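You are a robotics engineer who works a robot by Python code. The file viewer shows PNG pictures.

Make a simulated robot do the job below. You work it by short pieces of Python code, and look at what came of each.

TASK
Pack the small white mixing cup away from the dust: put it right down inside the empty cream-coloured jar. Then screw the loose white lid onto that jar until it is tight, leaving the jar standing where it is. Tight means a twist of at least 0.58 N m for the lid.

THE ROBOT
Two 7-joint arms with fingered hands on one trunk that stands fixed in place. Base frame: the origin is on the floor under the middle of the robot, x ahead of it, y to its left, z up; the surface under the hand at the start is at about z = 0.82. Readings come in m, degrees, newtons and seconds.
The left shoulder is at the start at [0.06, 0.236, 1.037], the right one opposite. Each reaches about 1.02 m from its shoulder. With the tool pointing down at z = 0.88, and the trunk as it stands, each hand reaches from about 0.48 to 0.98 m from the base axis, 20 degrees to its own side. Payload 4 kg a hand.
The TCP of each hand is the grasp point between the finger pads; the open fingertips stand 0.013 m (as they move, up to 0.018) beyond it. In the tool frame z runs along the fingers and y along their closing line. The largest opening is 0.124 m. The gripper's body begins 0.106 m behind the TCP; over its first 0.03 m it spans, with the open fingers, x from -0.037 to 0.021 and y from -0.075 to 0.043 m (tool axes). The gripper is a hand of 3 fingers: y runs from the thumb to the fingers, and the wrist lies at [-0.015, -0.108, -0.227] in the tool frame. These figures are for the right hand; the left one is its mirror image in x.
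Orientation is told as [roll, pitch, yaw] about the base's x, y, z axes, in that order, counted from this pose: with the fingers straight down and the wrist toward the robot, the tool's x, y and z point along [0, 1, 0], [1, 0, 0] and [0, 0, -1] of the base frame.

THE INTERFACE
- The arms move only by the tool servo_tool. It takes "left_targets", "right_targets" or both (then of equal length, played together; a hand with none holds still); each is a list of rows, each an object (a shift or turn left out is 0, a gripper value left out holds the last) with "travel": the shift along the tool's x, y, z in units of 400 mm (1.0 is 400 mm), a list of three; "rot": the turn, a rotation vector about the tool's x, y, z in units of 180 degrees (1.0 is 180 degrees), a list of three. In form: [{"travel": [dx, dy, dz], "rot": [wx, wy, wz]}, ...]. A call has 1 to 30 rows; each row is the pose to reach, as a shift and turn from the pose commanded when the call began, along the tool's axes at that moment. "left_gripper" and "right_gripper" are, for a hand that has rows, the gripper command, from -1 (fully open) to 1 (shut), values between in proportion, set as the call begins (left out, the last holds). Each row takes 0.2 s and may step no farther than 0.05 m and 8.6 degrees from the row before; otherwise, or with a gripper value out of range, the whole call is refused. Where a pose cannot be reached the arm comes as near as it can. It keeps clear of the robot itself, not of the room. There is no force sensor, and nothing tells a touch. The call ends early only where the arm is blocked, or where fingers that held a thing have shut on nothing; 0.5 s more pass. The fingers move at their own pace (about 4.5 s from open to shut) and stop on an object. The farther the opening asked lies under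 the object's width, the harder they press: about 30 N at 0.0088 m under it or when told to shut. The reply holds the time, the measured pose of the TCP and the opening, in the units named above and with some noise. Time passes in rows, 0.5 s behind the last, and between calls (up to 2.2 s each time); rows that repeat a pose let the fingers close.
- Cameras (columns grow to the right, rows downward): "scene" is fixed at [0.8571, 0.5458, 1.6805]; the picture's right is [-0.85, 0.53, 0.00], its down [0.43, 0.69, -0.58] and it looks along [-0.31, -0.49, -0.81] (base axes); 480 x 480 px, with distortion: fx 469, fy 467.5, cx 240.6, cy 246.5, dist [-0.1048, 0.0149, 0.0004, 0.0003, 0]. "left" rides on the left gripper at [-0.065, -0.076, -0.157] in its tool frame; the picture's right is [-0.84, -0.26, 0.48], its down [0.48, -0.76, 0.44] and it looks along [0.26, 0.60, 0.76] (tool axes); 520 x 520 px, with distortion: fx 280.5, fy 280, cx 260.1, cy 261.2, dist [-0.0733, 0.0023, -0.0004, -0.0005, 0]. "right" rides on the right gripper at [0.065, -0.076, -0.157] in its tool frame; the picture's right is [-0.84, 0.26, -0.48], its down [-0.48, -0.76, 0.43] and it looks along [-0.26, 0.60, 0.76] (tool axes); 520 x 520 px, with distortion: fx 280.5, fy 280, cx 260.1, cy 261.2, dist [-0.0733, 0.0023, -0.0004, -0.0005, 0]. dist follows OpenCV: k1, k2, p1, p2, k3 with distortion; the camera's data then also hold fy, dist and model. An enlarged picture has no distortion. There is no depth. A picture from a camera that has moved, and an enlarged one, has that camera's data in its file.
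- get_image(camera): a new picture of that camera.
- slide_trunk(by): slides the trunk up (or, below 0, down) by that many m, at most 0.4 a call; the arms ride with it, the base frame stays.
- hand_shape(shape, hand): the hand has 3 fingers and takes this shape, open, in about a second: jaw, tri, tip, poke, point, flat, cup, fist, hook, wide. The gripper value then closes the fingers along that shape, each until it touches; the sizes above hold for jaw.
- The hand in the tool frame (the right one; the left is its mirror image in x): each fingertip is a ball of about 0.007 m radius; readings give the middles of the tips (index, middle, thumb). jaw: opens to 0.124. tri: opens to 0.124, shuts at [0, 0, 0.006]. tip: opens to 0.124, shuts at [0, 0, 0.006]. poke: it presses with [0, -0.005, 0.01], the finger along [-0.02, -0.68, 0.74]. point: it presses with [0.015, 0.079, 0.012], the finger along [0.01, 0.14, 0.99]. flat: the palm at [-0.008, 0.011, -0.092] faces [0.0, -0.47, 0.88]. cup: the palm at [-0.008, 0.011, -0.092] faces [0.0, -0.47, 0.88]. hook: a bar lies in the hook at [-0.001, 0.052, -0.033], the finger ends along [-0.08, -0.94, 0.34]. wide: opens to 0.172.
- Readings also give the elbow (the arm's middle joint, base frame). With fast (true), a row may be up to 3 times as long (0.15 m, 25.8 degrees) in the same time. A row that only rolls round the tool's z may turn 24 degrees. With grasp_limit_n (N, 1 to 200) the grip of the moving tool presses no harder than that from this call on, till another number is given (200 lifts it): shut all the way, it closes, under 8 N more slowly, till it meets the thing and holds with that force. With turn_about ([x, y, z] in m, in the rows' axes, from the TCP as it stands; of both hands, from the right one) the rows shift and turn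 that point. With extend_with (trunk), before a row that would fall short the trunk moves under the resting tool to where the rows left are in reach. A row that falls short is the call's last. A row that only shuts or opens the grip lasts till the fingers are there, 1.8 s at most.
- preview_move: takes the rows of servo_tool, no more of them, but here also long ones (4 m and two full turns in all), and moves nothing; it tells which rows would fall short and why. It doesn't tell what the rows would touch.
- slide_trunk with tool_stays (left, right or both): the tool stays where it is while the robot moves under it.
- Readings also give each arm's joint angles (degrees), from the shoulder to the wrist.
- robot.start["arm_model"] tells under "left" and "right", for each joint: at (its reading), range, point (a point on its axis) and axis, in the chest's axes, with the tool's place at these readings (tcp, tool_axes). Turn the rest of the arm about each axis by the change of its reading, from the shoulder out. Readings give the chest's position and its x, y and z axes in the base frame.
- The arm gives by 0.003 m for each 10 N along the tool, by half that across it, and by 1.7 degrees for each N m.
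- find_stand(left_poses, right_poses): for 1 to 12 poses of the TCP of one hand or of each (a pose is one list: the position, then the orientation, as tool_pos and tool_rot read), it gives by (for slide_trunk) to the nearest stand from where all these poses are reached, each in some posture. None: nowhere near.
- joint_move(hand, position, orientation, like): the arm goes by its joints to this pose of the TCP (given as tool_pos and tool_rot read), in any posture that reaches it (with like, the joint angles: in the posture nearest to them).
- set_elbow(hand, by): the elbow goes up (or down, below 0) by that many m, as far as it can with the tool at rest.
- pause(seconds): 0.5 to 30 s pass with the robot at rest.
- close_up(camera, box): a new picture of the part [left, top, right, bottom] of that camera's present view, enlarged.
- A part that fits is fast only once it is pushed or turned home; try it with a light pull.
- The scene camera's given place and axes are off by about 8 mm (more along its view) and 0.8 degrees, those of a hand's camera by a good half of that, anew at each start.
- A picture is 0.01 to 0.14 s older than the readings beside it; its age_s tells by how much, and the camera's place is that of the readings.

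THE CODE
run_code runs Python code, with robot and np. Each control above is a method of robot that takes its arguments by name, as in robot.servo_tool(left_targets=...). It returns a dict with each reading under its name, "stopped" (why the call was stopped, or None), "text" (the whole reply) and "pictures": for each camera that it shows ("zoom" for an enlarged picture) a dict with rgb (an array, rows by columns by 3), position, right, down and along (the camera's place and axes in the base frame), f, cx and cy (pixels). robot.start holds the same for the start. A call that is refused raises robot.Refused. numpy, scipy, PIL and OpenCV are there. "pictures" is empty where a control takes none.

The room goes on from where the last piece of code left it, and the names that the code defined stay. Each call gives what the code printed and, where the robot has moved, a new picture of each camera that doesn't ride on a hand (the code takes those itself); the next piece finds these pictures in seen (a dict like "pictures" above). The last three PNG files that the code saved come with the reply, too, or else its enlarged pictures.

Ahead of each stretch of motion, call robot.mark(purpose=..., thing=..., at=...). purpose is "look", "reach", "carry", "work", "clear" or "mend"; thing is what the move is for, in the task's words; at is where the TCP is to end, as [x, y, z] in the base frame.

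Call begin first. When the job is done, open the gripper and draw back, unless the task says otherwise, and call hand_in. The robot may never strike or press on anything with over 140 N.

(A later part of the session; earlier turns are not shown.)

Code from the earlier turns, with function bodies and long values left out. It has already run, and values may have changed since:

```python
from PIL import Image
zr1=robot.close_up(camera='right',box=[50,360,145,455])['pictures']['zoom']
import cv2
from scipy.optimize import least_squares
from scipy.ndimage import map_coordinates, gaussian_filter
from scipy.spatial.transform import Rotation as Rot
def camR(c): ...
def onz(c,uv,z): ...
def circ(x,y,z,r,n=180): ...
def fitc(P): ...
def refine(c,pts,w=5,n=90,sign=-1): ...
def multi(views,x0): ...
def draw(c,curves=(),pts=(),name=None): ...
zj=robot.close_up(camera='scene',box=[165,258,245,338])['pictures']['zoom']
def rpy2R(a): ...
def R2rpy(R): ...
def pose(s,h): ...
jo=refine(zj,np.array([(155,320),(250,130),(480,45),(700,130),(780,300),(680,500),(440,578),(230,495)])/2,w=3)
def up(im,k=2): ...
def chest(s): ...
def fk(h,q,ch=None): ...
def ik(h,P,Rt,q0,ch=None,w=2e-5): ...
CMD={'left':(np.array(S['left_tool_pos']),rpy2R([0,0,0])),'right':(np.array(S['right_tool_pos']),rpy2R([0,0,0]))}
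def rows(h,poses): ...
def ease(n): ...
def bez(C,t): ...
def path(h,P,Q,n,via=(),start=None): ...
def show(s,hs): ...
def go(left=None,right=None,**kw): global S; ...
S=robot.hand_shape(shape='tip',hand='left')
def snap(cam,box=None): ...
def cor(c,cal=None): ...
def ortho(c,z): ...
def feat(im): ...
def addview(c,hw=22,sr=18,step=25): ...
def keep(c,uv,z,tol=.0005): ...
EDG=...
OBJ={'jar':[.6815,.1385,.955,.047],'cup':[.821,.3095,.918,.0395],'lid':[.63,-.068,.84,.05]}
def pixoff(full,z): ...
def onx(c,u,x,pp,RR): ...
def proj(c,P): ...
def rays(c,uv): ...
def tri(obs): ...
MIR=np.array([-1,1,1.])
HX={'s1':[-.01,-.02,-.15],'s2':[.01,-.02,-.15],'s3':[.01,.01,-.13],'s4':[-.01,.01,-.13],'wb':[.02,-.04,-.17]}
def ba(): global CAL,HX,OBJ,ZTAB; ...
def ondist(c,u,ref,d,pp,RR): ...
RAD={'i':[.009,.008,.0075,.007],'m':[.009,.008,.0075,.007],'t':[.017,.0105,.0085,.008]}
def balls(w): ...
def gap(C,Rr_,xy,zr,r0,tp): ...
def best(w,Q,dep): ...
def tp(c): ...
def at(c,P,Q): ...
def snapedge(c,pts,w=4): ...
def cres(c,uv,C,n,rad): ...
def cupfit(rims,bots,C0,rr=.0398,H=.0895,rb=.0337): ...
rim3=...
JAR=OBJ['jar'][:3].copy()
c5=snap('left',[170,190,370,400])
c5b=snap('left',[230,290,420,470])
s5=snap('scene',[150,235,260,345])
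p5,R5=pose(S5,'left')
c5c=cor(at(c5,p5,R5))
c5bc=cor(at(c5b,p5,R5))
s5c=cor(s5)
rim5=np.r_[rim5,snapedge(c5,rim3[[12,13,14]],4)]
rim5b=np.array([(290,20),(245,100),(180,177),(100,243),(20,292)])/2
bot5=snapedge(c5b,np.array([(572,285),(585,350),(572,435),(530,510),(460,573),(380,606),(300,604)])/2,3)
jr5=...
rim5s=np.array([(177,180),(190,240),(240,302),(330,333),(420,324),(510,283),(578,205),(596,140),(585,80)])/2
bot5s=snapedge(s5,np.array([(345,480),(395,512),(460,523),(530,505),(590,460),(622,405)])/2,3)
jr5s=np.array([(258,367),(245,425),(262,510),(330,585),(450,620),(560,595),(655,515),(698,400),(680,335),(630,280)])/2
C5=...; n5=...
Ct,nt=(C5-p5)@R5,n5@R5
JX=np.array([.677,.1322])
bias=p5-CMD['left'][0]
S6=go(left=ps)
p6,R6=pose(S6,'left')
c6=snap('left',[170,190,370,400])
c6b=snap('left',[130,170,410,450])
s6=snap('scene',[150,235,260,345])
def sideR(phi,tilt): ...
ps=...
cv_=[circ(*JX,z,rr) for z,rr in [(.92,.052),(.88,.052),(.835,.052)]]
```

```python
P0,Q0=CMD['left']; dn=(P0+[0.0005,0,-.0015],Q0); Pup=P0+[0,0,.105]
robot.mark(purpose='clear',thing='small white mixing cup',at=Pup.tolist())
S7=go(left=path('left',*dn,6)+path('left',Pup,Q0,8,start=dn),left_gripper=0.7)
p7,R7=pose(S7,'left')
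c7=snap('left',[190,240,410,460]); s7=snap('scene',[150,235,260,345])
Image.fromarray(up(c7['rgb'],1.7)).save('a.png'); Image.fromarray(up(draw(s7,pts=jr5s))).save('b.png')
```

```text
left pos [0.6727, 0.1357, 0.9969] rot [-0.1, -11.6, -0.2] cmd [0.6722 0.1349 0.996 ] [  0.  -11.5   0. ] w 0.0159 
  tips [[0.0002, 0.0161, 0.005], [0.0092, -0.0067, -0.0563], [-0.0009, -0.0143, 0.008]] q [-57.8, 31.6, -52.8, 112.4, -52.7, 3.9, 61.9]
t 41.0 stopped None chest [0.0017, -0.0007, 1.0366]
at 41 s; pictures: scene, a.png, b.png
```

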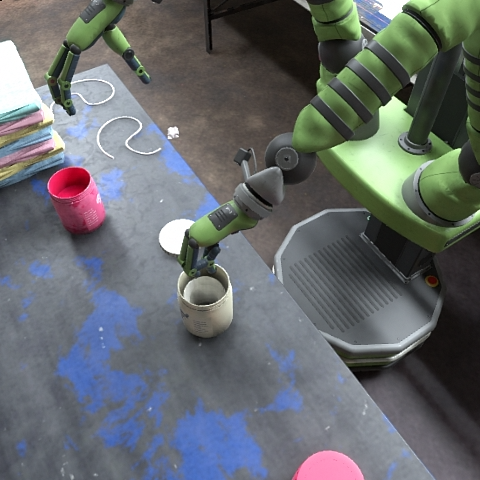

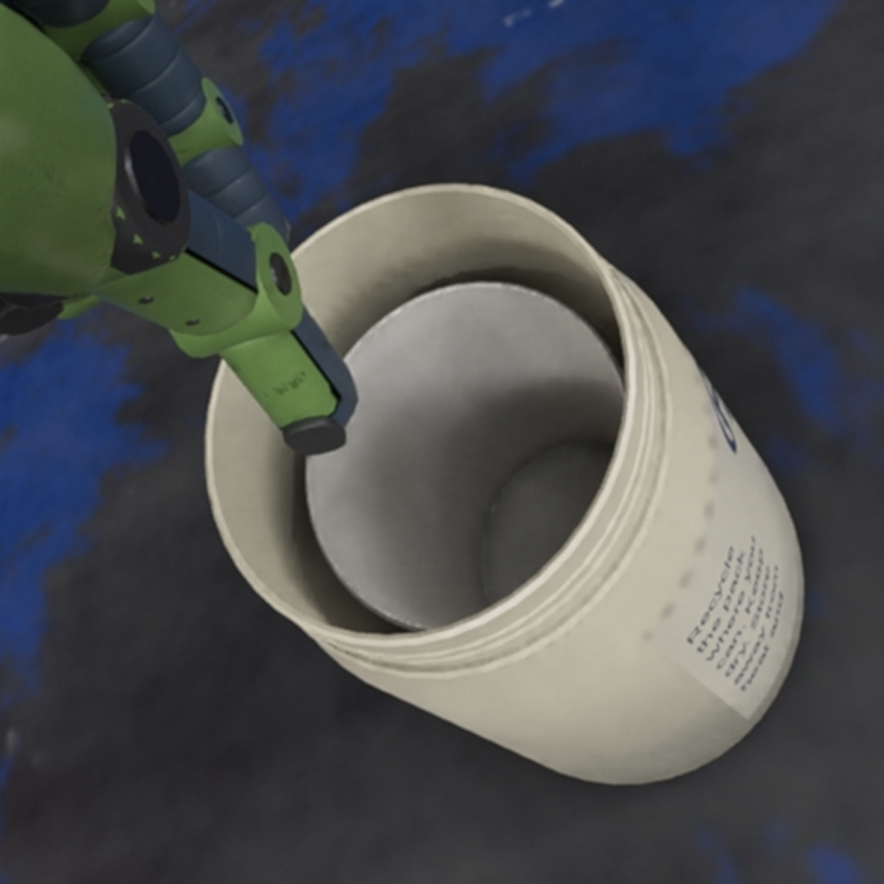

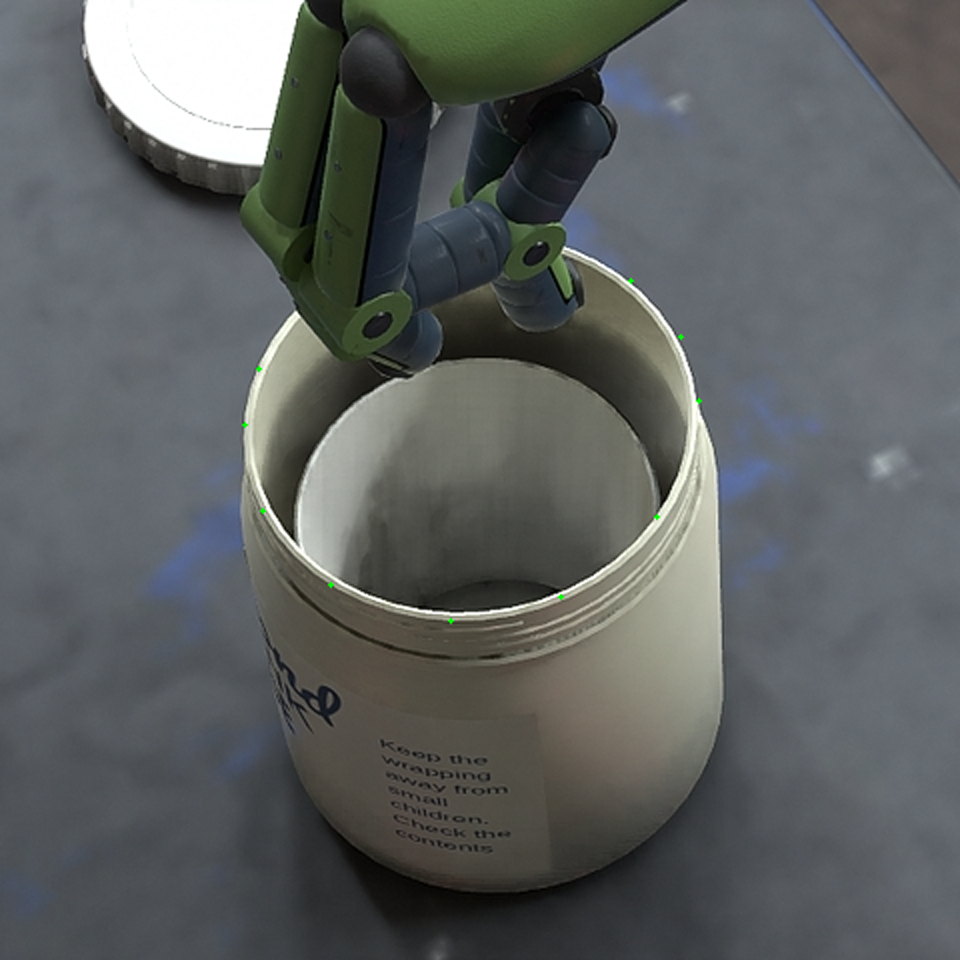

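```python
WIDE={'i':[(-.012,.036,-.099),(-.011,.079,-.063),(-.0095,.091,-.034),(-.008,.093,-.011)],'m':[(.013,.042,-.099),(.011,.094,-.068),(.01,.102,-.035),(.009,.093,-.011)],'t':[(-.008,-.0235,-.1115),(-.004,-.056,-.072),(-.002,-.078,-.037),(0,-.094,-.013)]}
def hand(Jd):
    C=[];Rr_=[]
    for k in 'itm':
        Jn=np.array(Jd[k])
        for a in range(3):
            for t in np.linspace(0,1,6): C.append(Jn[a]*(1-t)+Jn[a+1]*t); Rr_.append(RAD[k][a]*(1-t)+RAD[k][a+1]*t)
    for t in np.linspace(0,1,6):
        for x in (-.008,.018): C.append(np.array([x,.03,-.103])*(1-t)+np.array([x,-.05,-.15])*t); Rr_.append(.016+.012*t)
    return np.array(C),np.array(Rr_)
def cyl(C,Rr_,xy,rad,top):
    a=np.hypot(*(C[:,:2]-xy).T)-rad; b=C[:,2]-top; return (np.where((a<0)&(b<0),np.maximum(a,b),np.hypot(np.maximum(a,0),np.maximum(b,0)))-Rr_).min()
HW,RW=hand(WIDE)
Qh=sideR(-75,16); Phold=np.r_[JX,.872]-Qh@np.array([0,.007,-.017]); P0=CMD['left'][0]
ps=path('left',Phold,Qh,23,via=[P0+[-.015,.05,.005],Phold-Qh@np.array([0,-.007,.075])])
q=S['left_joint angles']; last=CMD['left']
for i,(P,Q) in enumerate(ps):
    q,e=ik('left',P,Q,q); C=HW@Q.T+P
    print(i,P,'jar %.3f red %.3f table %.3f'%(cyl(C,RW,JX,.052,.951),cyl(C,RW,[.69,.54],.055,.96),(C[:,2]-RW).min()-.8235),'step',round(np.degrees(Rot.from_matrix(Q@last[1].T).magnitude()),1),q.round(0),fk('left',q)[2][3].round(2)); last=(P,Q)
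```

```text
0 [0.6719 0.1357 0.9961] jar 0.054 red 0.344 table 0.159 step 0.4 [-57.  32. -52. 112. -52.   4.  62.] [0.21 0.18 1.4 ]
1 [0.6712 0.138  0.9962] jar 0.054 red 0.340 table 0.159 step 1.2 [-56.  31. -51. 112. -52.   3.  62.] [0.21 0.19 1.4 ]
2 [0.6702 0.1416 0.996 ] jar 0.055 red 0.333 table 0.159 step 1.9 [-54.  30. -50. 113. -52.   2.  62.] [0.21 0.2  1.4 ]
3 [0.669  0.146  0.9951] jar 0.056 red 0.324 table 0.158 step 2.5 [-52.  28. -49. 114. -52.   1.  62.] [0.21 0.21 1.41]
4 [0.6676 0.1509 0.993 ] jar 0.057 red 0.313 table 0.156 step 3.1 [-49.  26. -46. 114. -52.  -1.  62.] [0.21 0.23 1.41]
5 [0.6663 0.1559 0.9895] jar 0.056 red 0.300 table 0.152 step 3.5 [-44.  25. -43. 115. -53.  -3.  63.] [0.22 0.25 1.4 ]
6 [0.6651 0.1607 0.9843] jar 0.056 red 0.287 table 0.147 step 3.9 [-39.  23. -39. 116. -54.  -6.  64.] [0.22 0.26 1.4 ]
7 [0.6641 0.1648 0.9772] jar 0.055 red 0.272 table 0.141 step 4.3 [-34.  23. -36. 117. -56.  -9.  67.] [0.23 0.28 1.4 ]
8 [0.6634 0.168  0.9685] jar 0.052 red 0.257 table 0.132 step 4.5 [-30.  23. -34. 118. -57. -14.  70.] [0.23 0.29 1.39]
9 [0.6631 0.17   0.9584] jar 0.045 red 0.242 table 0.123 step 4.7 [-26.  24. -33. 119. -58. -19.  73.] [0.24 0.29 1.39]
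10 [0.6631 0.1706 0.9472] jar 0.039 red 0.229 table 0.112 step 4.8 [-23.  26. -32. 119. -59. -25.  75.] [0.26 0.3  1.38]
11 [0.6635 0.1696 0.9354] jar 0.035 red 0.218 table 0.101 step 4.9 [-19.  28. -31. 119. -58. -31.  77.] [0.27 0.3  1.37]
12 [0.6642 0.1672 0.9235] jar 0.034 red 0.210 table 0.090 step 4.8 [-16.  30. -30. 119. -57. -36.  79.] [0.29 0.3  1.36]
13 [0.6651 0.1632 0.9121] jar 0.034 red 0.205 table 0.079 step 4.7 [-14.  33. -28. 119. -57. -41.  80.] [0.3  0.3  1.35]
14 [0.6663 0.1579 0.9016] jar 0.033 red 0.204 table 0.069 step 4.5 [-11.  35. -27. 119. -56. -46.  82.] [0.32 0.31 1.33]
15 [0.6677 0.1517 0.8924] jar 0.032 red 0.205 table 0.061 step 4.3 [ -9.  38. -26. 119. -55. -50.  83.] [0.33 0.31 1.32]
16 [0.6691 0.1447 0.8846] jar 0.031 red 0.208 table 0.054 step 3.9 [ -7.  40. -24. 118. -54. -54.  84.] [0.34 0.31 1.31]
17 [0.6705 0.1374 0.8785] jar 0.029 red 0.212 table 0.048 step 3.5 [ -6.  42. -23. 118. -53. -57.  85.] [0.36 0.31 1.29]
18 [0.6717 0.1304 0.874 ] jar 0.026 red 0.217 table 0.042 step 3.1 [ -5.  44. -22. 117. -52. -59.  86.] [0.36 0.31 1.28]
19 [0.6728 0.1241 0.8708] jar 0.023 red 0.221 table 0.037 step 2.5 [ -4.  46. -20. 117. -51. -61.  86.] [0.37 0.31 1.28]
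20 [0.6737 0.1191 0.8688] jar 0.019 red 0.225 table 0.034 step 1.9 [ -3.  47. -20. 116. -51. -62.  87.] [0.38 0.31 1.27]
21 [0.6743 0.1158 0.8677] jar 0.017 red 0.228 table 0.032 step 1.2 [ -3.  47. -19. 116. -50. -63.  87.] [0.38 0.31 1.27]
22 [0.6745 0.1146 0.8673] jar 0.016 red 0.229 table 0.031 step 0.4 [ -3.  48. -19. 116. -50. -63.  87.] [0.38 0.31 1.26]
at 41 s; pictures: none, as the robot has not moved
```

```python
robot.mark(purpose='reach',thing='cream-coloured jar',at=Phold.tolist())
S=robot.hand_shape(shape='wide',hand='left'); show(S,['left'])
ps=path('left',Phold,Qh,20,via=[P0+[-.015,.05,.005],Phold-Qh@np.array([0,-.007,.075])])
S8=go(left=ps,left_gripper=-0.70); p8,R8=pose(S8,'left')
L8=snap('left'); c8=snap('left',[130,140,430,470]); s8=snap('scene',[155,245,295,385])
Image.fromarray(up(c8['rgb'])).save('a.png'); Image.fromarray(up(s8['rgb'])).save('b.png')
```

```text
left pos [0.6726, 0.1357, 0.9967] rot [-0.1, -11.6, -0.2] cmd [0.6722 0.1349 0.996 ] [  0.  -11.5   0. ] w 0.1687 
  tips [[-0.0071, 0.0877, -0.0101], [0.0095, 0.0841, -0.0085], [-0.0001, -0.0889, -0.0131]] q [-57.8, 31.6, -52.9, 112.5, -52.6, 3.8, 61.9]
t 41.9 stopped None chest [0.0017, -0.0007, 1.0366]
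left pos [0.6733, 0.1148, 0.8684] rot [-74.2, 0.1, 14.8] cmd [0.6745 0.1146 0.8673] [-74.   0.  15.] w 0.1457 
  tips [[-0.0079, 0.08, -0.001], [0.0091, 0.08, -0.0018], [-0.0011, -0.0774, -0.0016]] q [-2.6, 47.0, -18.5, 116.8, -50.3, -63.4, 87.1]
t 46.4 stopped None chest [0.0028, 0.0005, 1.0369]
at 46 s; pictures: scene, a.png, b.png
```

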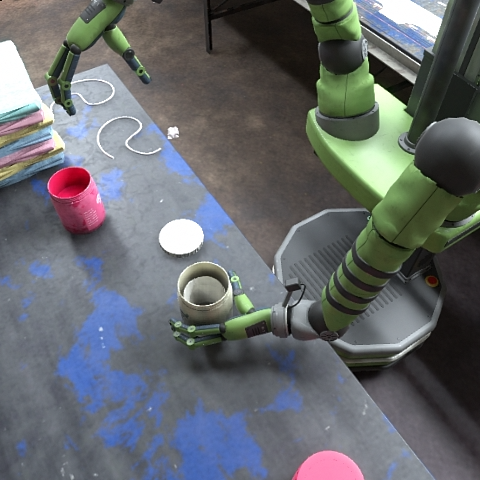

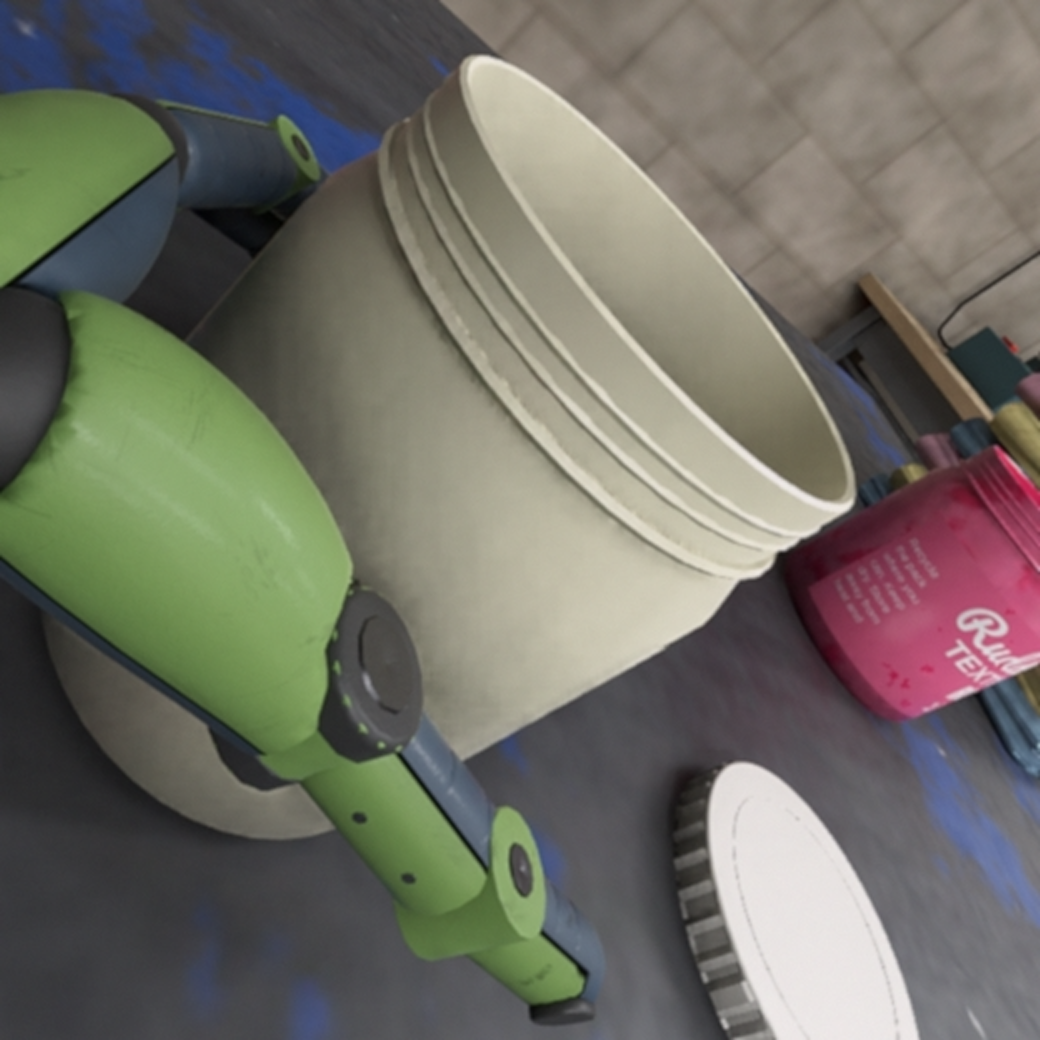

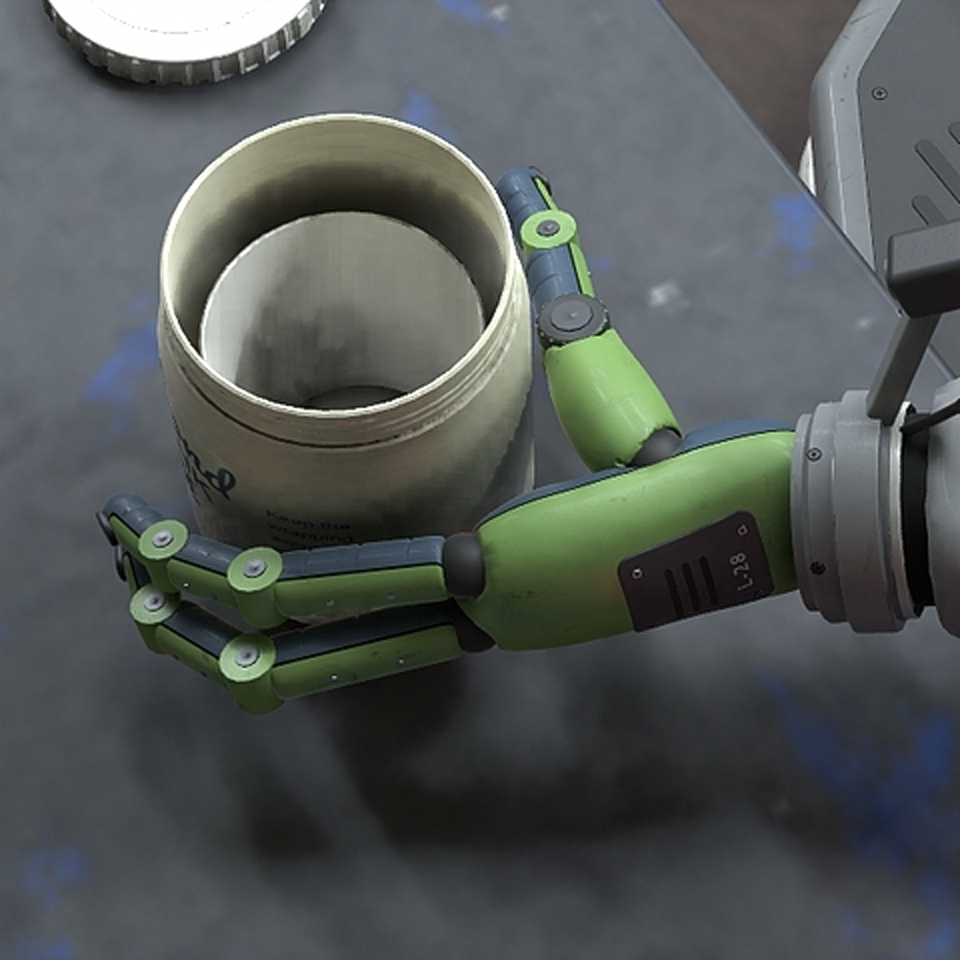

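```python
S9=go(left=[CMD['left']],left_gripper=1.0,grasp_limit_n=28); p9,R9=pose(S9,'left')
c9=snap('left',[130,140,430,470]); s9=snap('scene',[155,245,295,385]); c9l=snap('left',[290,380,430,520]); zj9=snap('scene',[165,258,245,338]); zl9=snap('scene',[141,197,221,277])
Image.fromarray(up(np.hstack([c9['rgb'],c9l['rgb']]),1.7)).save('a.png'); Image.fromarray(up(s9['rgb'])).save('b.png'); Image.fromarray(up(np.hstack([draw(zj9,pts=jo),zl9['rgb']]),2)).save('c.png')
```

```text
left pos [0.6747, 0.1138, 0.8681] rot [-74.2, 0.1, 14.8] cmd [0.6745 0.1146 0.8673] [-74.   0.  15.] w 0.0986 
  tips [[-0.0082, 0.0552, 0.0053], [0.0089, 0.057, 0.0046], [-0.0002, -0.0471, 0.0061]] q [-2.6, 47.1, -18.5, 116.7, -50.2, -63.3, 87.2]
t 49.0 stopped None chest [0.0028, 0.0005, 1.0369]
at 49 s; pictures: scene, a.png, b.png, c.png
```

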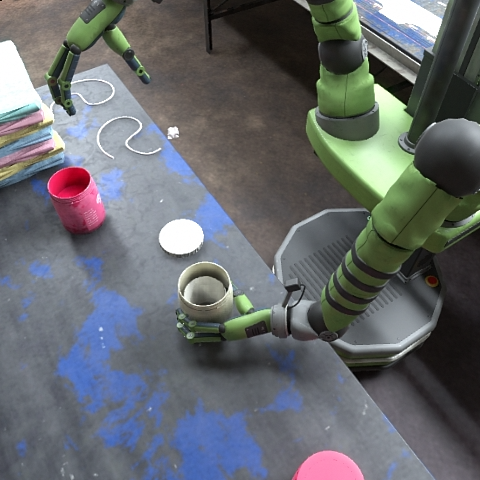

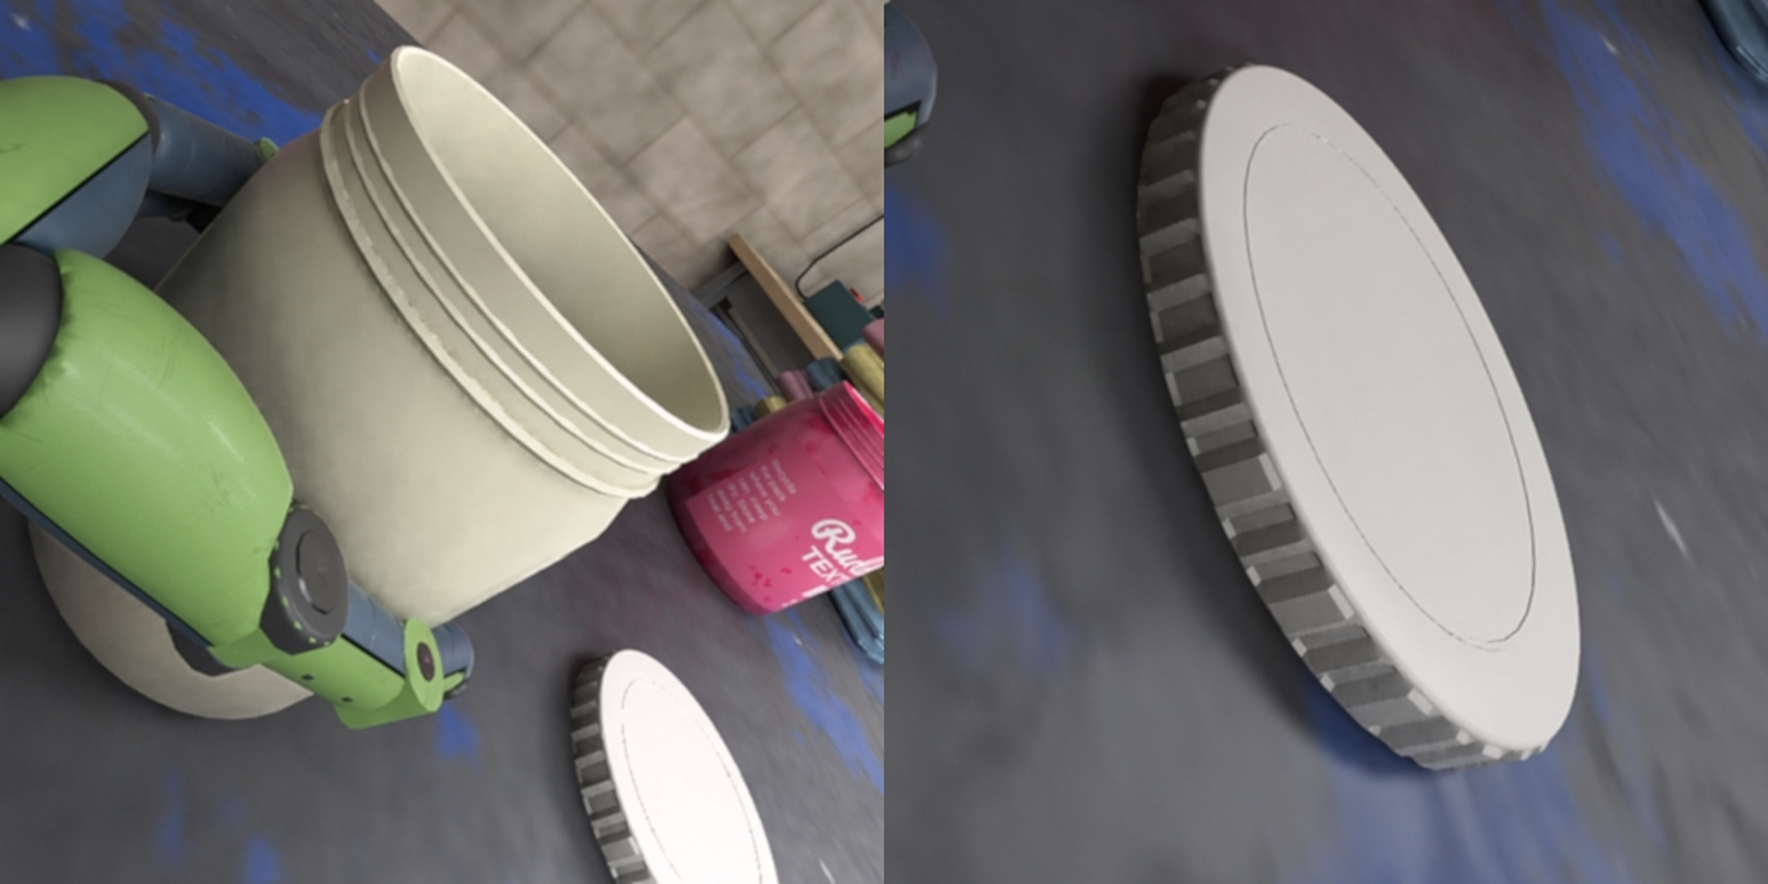

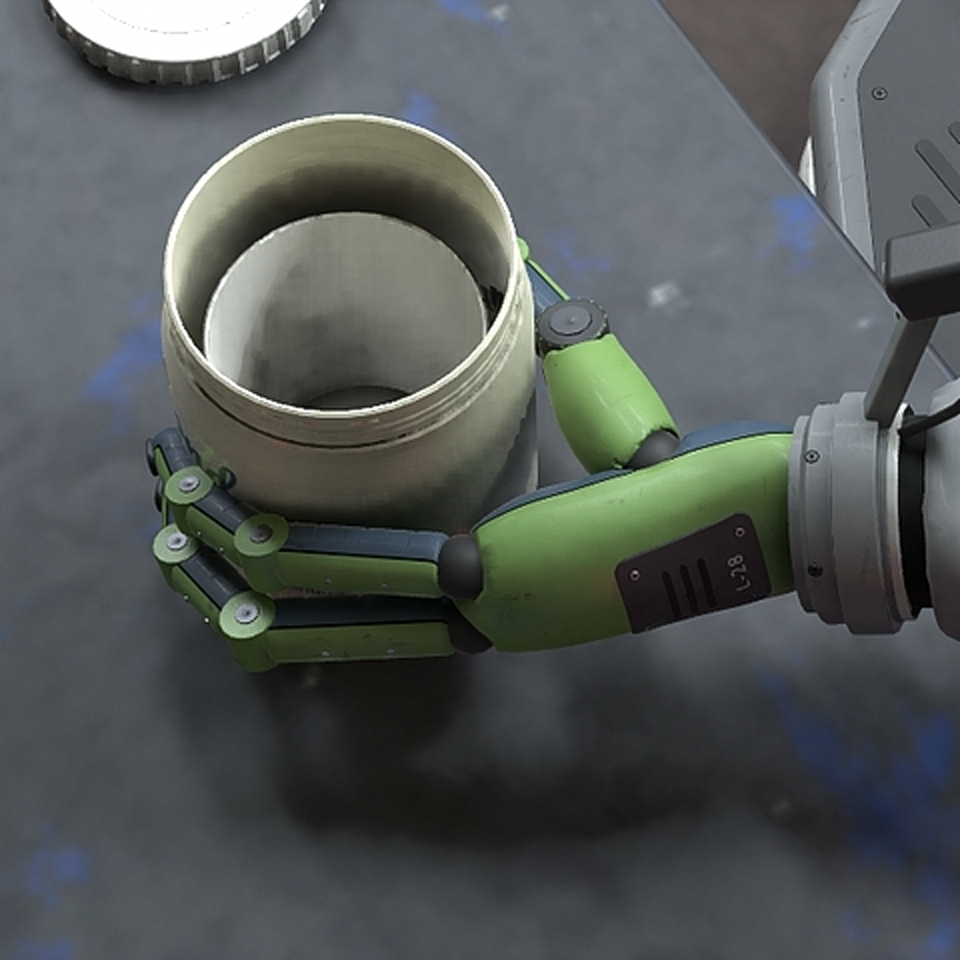

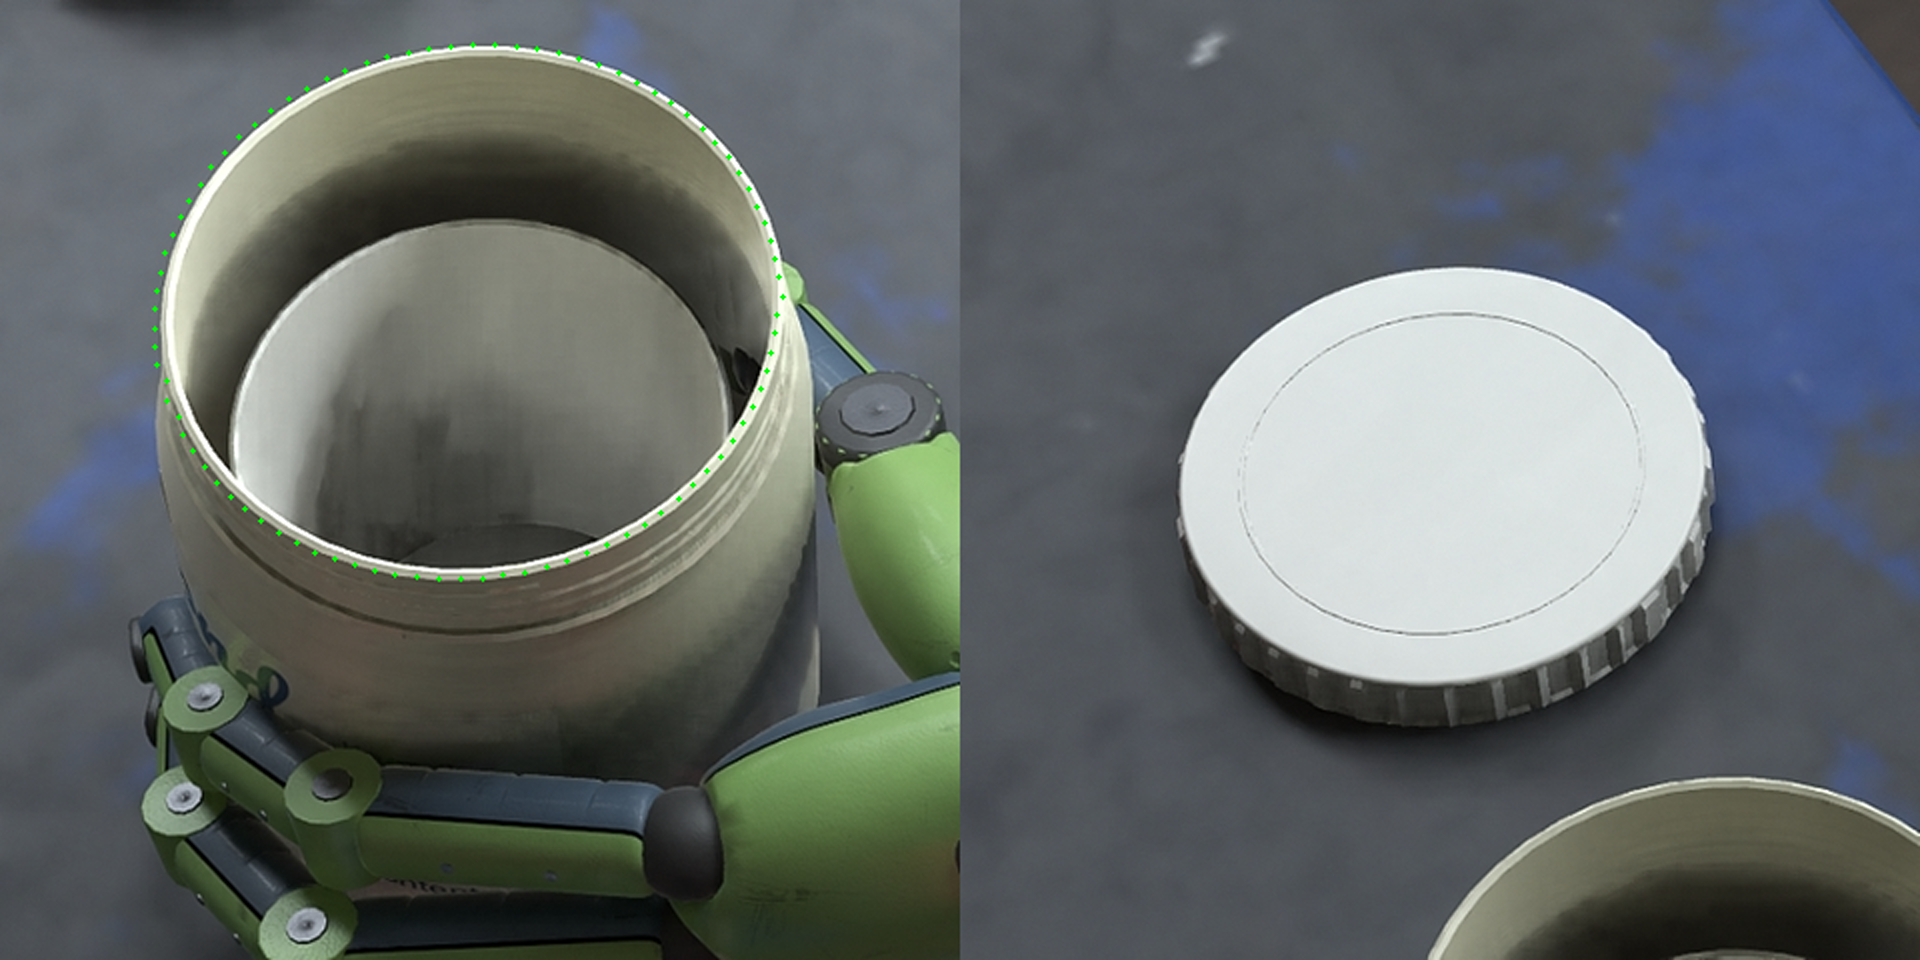

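```python
c9c=cor(at(c9,p9,R9)); c9lc=cor(at(c9l,p9,R9))
ll=refine(c9l,(np.array([(1255,65),(1330,105),(1440,275),(1540,490),(1580,660),(1550,738),(1500,747),(1400,680),(1290,500),(1220,310),(1198,160),(1215,90)])-[884,0])/1.7,w=3)
ls9=refine(zl9,(np.array([(1180,490),(1260,335),(1460,267),(1630,325),(1705,460),(1640,610),(1430,686),(1250,622)])-[960,0])/2,w=3)
LID,e=multi([(c9lc,ll),(cor(zl9),ls9),(cor(zr1),EDG[-1][2])],OBJ['lid']); print('lid',LID,e,[np.array(fitc(onz(c,u,LID[2]))) for c,u in [(c9lc,ll),(cor(zl9),ls9),(cor(zr1),EDG[-1][2])]])
lb=(np.array([(1140,260),(1160,365),(1195,470),(1245,580),(1300,660),(1370,735)])-[884,0])/1.7; cx_=fitc(onz(c9lc,ll,LID[2]))
for z in (.820,.822,.824,.826): print(z,np.hypot(*(onz(c9lc,lb,z)[:,:2]-cx_[:2]).T))
jo9=refine(zj9,jo+[2,0],w=3); jl9=np.array([(405,46),(450,65),(540,140),(630,240),(700,340),(729,410),(718,440),(670,428),(590,360),(500,262),(425,160),(391,80)])/1.7
print('jar',multi([(cor(zj9),jo9),(c9c,jl9)],OBJ['jar']),np.array(fitc(onz(cor(zj9),jo9,.9504))))
Ql=rpy2R([0,0,105]); Pl=np.array([LID[0],LID[1],.872])
ps=path('right',Pl,Ql,19,via=[Pl+[0.01,-.01,.13]])
robot.mark(purpose='reach',thing='loose white lid',at=[LID[0],LID[1],.838])
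S10=go(right=ps); p10,R10=pose(S10,'right')
r10=snap('right',[130,190,410,470]); l10=snap('left',[280,320,480,520]); s10=snap('scene',[121,167,241,287])
Image.fromarray(up(np.hstack([draw(cor(at(r10,p10,R10)),[circ(*LID)]),l10['rgb']]),1.8)).save('a.png'); Image.fromarray(up(s10['rgb'])).save('b.png')
```

```text
lid [ 0.6314 -0.0688  0.8328  0.0498] 2.00142683207926 [array([ 0.6319, -0.0664,  0.0483,  0.0014]), array([ 0.63  , -0.0708,  0.05  ,  0.0003]), array([ 0.6313, -0.0681,  0.0503,  0.0001])]
0.82 [0.0485 0.0484 0.0485 0.0491 0.0484 0.0486]
0.822 [0.0512 0.0516 0.0516 0.052  0.0509 0.0502]
0.824 [0.054  0.0547 0.0548 0.0549 0.0534 0.052 ]
0.826 [0.0569 0.0578 0.058  0.0579 0.056  0.0539]
jar (array([0.6753, 0.1316, 0.9475, 0.048 ]), np.float64(0.9001699447303422)) [0.676  0.1331 0.0478 0.0001]
right pos [0.6306, -0.0716, 0.8734] rot [0.2, -0.1, 105.2] cmd [ 0.6314 -0.0688  0.872 ] [  0.   0. 105.] w 0.1239 
  tips [[0.0079, 0.0696, 0.0053], [-0.0096, 0.0693, 0.0046], [0.0, -0.069, 0.0018]] q [11.2, 48.9, 29.6, 85.7, -5.6, 56.0, -89.5]
t 53.9 stopped None chest [0.0031, 0.0003, 1.0369]
at 54 s; pictures: scene, a.png, b.png
```

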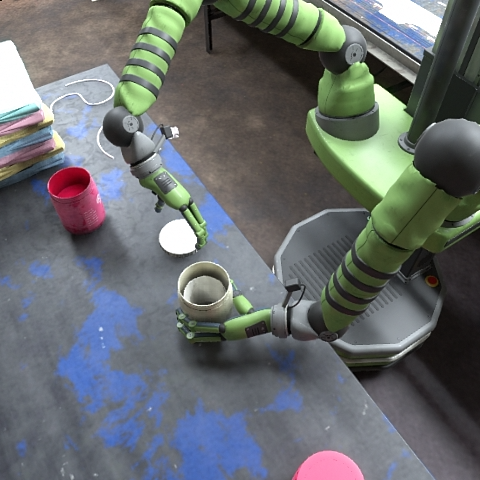

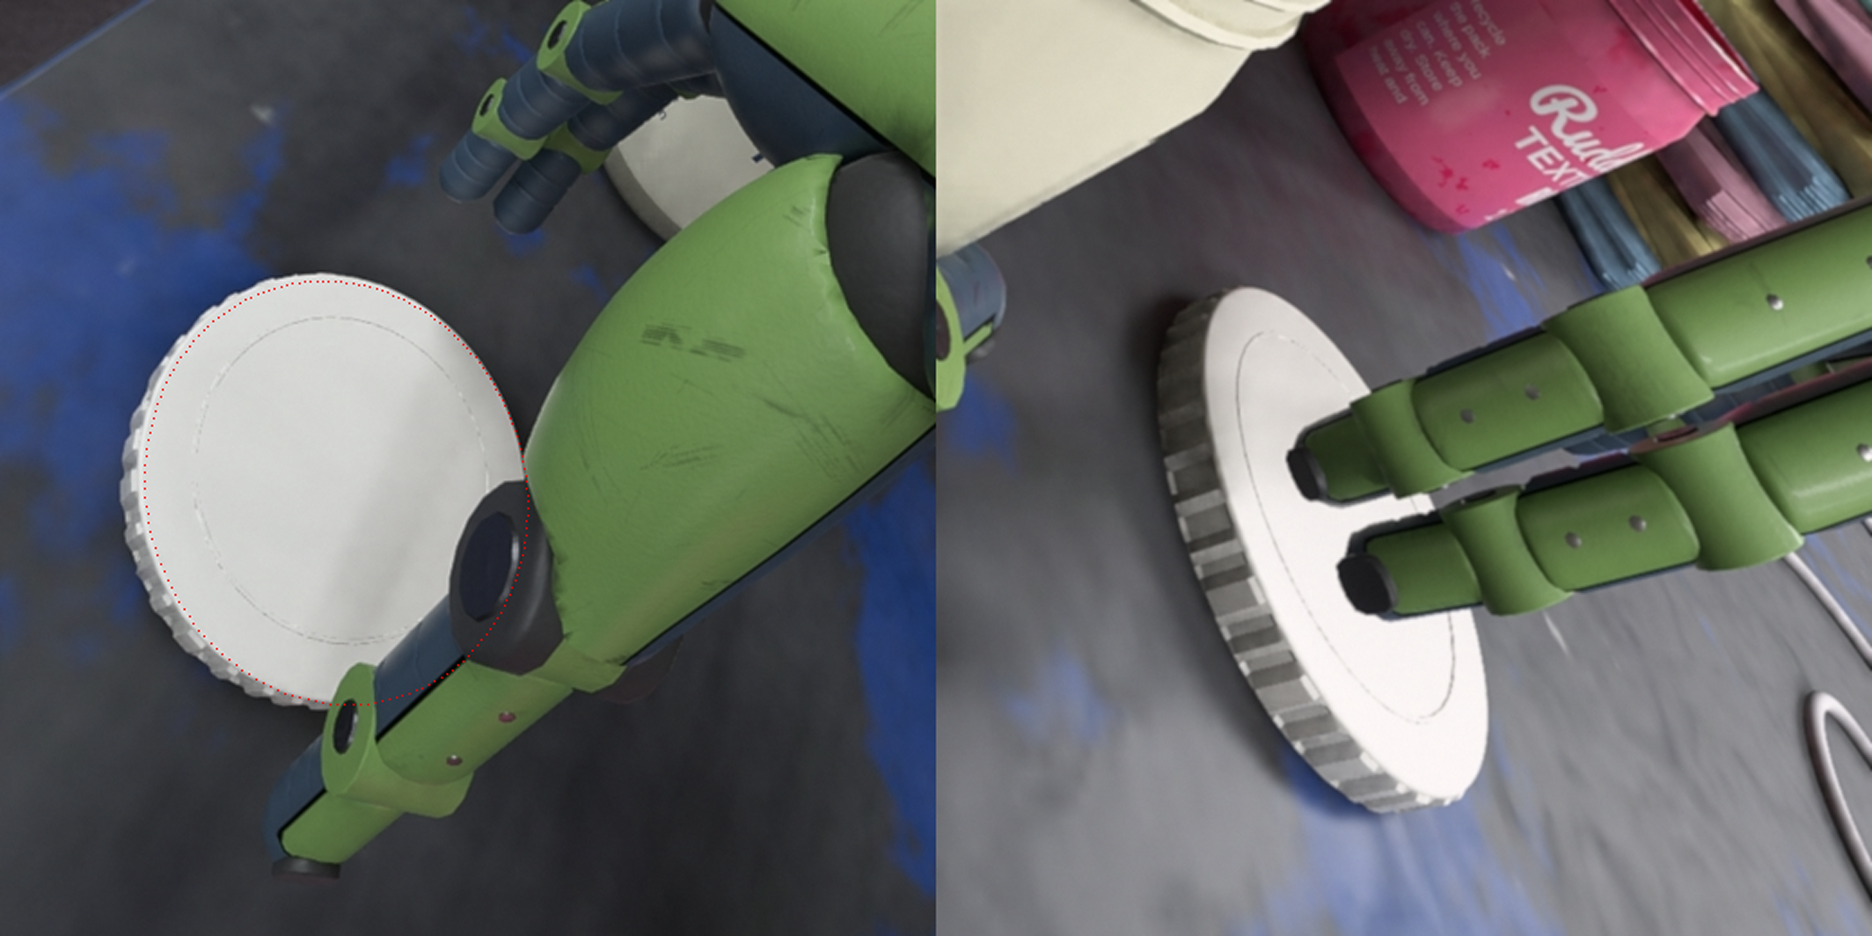

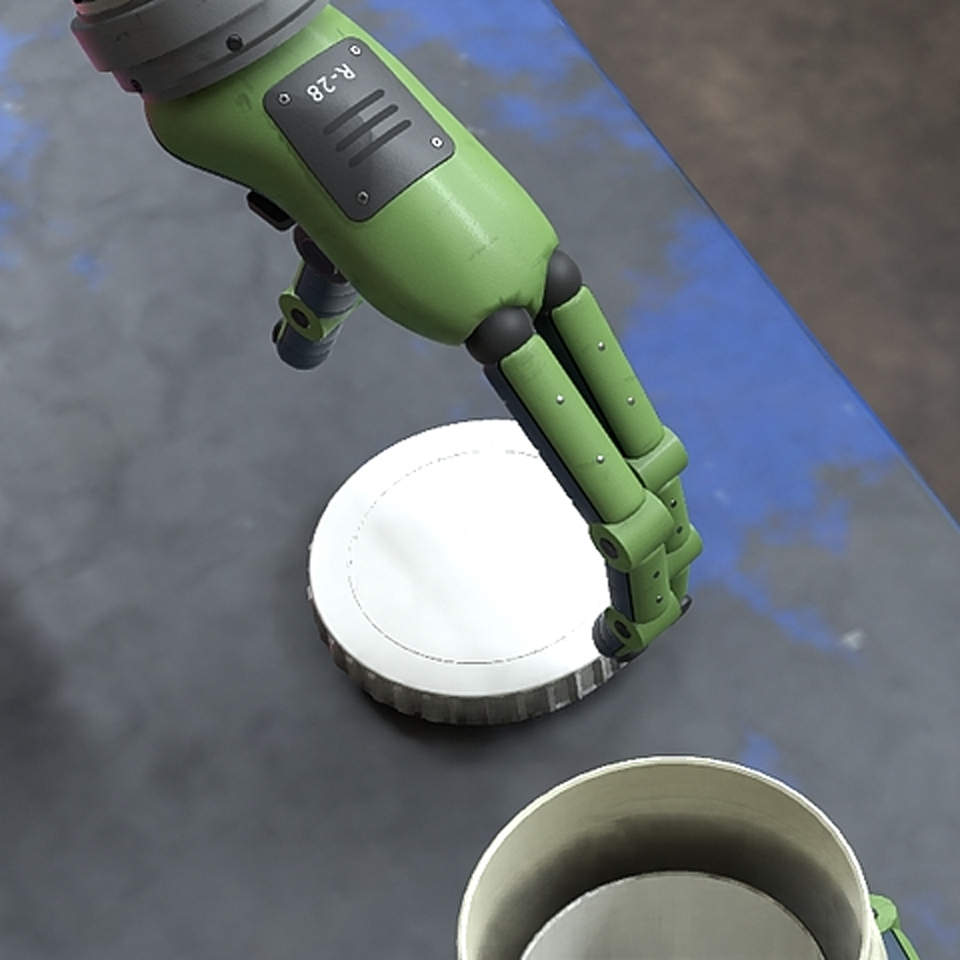

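```python
r10c=cor(at(r10,p10,R10)); print((r10['position']-p10)@R10)
lt10=np.array([(325,273),(400,291),(465,345),(510,420),(255,289),(195,337),(155,405),(140,490),(153,570),(190,635),(245,683),(300,701)])/1.8
lt10=np.r_[snapedge(r10,lt10[:4],2),snapedge(r10,lt10[4:],1.5)]
def flatfit(views,rad,x0):
    s=least_squares(lambda x:np.concatenate([cres(c,uv,x,np.array([0,0,1.]),rad) for c,uv in views])*1000,x0,loss='soft_l1',f_scale=.2); return s.x,np.std(s.fun).round(2)
print('right',flatfit([(r10c,lt10)],.0498,LID[:3]))
def groove(c,pts,w=4):
    pts=np.array(pts,float); g=gaussian_filter(c['rgb'].astype(float).mean(2),.8); (cx,cy),_,_=cv2.fitEllipse(pts.astype(np.float32)); N=pts-[cx,cy]; N/=np.linalg.norm(N,axis=1)[:,None]; s=np.arange(-w,w+.01,.2)
    return np.array([p_+s[np.argmin(map_coordinates(g,[p_[1]+s*n[1],p_[0]+s*n[0]],order=3))]*n for p_,n in zip(pts,N)])
g0=groove(zr1,[(300,104),(380,128),(414,215),(370,315),(290,368),(220,377),(150,340),(131,270),(165,183),(230,124)],3)
g9=groove(zl9,(np.array([(1460,313),(1570,345),(1630,410),(1625,530),(1540,610),(1430,634),(1310,600),(1255,545),(1275,392),(1360,330)])-[960,0])/2,3)
g10=groove(r10,np.array([(330,317),(400,338),(450,388),(485,480),(370,640),(300,635),(240,595),(200,520),(205,405),(255,340)])/1.8,3)
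gl=groove(c9l,(np.array([(1290,125),(1252,160),(1247,240),(1285,390),(1350,535),(1430,625),(1490,643),(1530,605),(1528,500),(1480,355),(1400,213)])-[884,0])/1.7,3)
G,e=multi([(cor(zr1),g0),(cor(zl9),g9),(r10c,g10)],[.631,-.068,.837,.038]); print('groove',G,e)
for c,u in [(cor(zr1),g0),(cor(zl9),g9),(r10c,g10),(c9lc,gl)]: print(np.array(fitc(onz(c,u,G[2]))),flatfit([(c,u)],G[3],G[:3]))
Gl=flatfit([(c9lc,gl)],G[3],G[:3])[0]
for hh in (.012,.014,.016,.018): print(hh,np.hypot(*(onz(c9lc,lb,Gl[2]-hh)[:,:2]-Gl[:2]).T))
scr=np.array([HX[k]*MIR for k in ('s1','s2','s3','s4')])@R10.T+p10; print(proj(cor(s10),scr)*2+.5)
```

```text
[ 0.0664 -0.0746 -0.1583]
right (array([ 0.63  , -0.0709,  0.8368]), np.float64(0.63))
groove [ 0.631  -0.0691  0.8347  0.0383] 0.8378476369471072
[ 0.6318 -0.0676  0.0383  0.0002] (array([ 0.6318, -0.0676,  0.8346]), np.float64(0.17))
[ 0.631  -0.0693  0.0382  0.0001] (array([ 0.6305, -0.0708,  0.8327]), np.float64(0.13))
[ 0.6302 -0.0693  0.0382  0.0004] (array([ 0.6304, -0.0694,  0.8346]), np.float64(0.4))
[ 0.6325 -0.0654  0.038   0.0006] (array([ 0.6336, -0.069 ,  0.8331]), np.float64(0.62))
0.012 [0.0521 0.0528 0.0532 0.0538 0.0527 0.052 ]
0.014 [0.0493 0.0497 0.0501 0.0509 0.0503 0.0504]
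0.016 [0.0466 0.0466 0.0469 0.048  0.0479 0.049 ]
0.018 [0.044  0.0435 0.0438 0.0452 0.0457 0.0478]
[[355.5533  44.6717]
 [285.0216  93.0964]
 [363.9101 192.2052]
 [437.1663 135.5871]]
at 54 s; pictures: none, as the robot has not moved
```

```python
Plg=np.array([.6314,-.068,.8357])
robot.mark(purpose='reach',thing='loose white lid',at=Plg.tolist())
S11=go(right=path('right',Plg,Ql,6),right_gripper=-0.86)
S12=go(right=[CMD['right']],right_gripper=1.0,grasp_limit_n=24); p12,R12=pose(S12,'right'); show(S12,['left'])
r12=snap('right',[130,170,410,450]); l12=snap('left',[280,320,480,520]); s12=snap('scene',[121,167,241,287])
Image.fromarray(up(np.hstack([r12['rgb'],l12['rgb']]),1.8)).save('a.png'); Image.fromarray(up(s12['rgb'])).save('b.png')
```

```text
right pos [0.6301, -0.0701, 0.8373] rot [0.2, -0.1, 105.2] cmd [ 0.6314 -0.068   0.8357] [  0.   0. 105.] w 0.1155 
  tips [[0.008, 0.0652, 0.005], [-0.0086, 0.0643, 0.0049], [-0.0003, -0.0661, 0.0025]] q [11.9, 51.9, 28.7, 86.1, -6.6, 53.0, -90.8]
t 55.7 stopped None chest [0.0031, 0.0003, 1.0369]
right pos [0.6302, -0.0702, 0.8377] rot [0.2, -0.1, 105.2] cmd [ 0.6314 -0.068   0.8357] [  0.   0. 105.] w 0.0992 
  tips [[0.0089, 0.0535, 0.0052], [-0.0089, 0.0542, 0.0042], [0.0002, -0.0554, 0.0048]] q [11.9, 51.8, 28.7, 86.1, -6.6, 53.1, -90.8]
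t 57.1 stopped None chest [0.0031, 0.0003, 1.0369]
left pos [0.6746, 0.1137, 0.8684] rot [-74.2, -0.1, 14.8] cmd [0.6745 0.1146 0.8673] [-74.   0.  15.] w 0.0976 
  tips [[-0.0082, 0.0552, 0.0053], [0.009, 0.0586, 0.0047], [0.0003, -0.0471, 0.0037]] q [-2.5, 47.1, -18.4, 116.8, -50.2, -63.5, 87.0]
t 57.1 stopped None chest [0.0031, 0.0003, 1.0369]
at 57 s; pictures: scene, a.png, b.png
```

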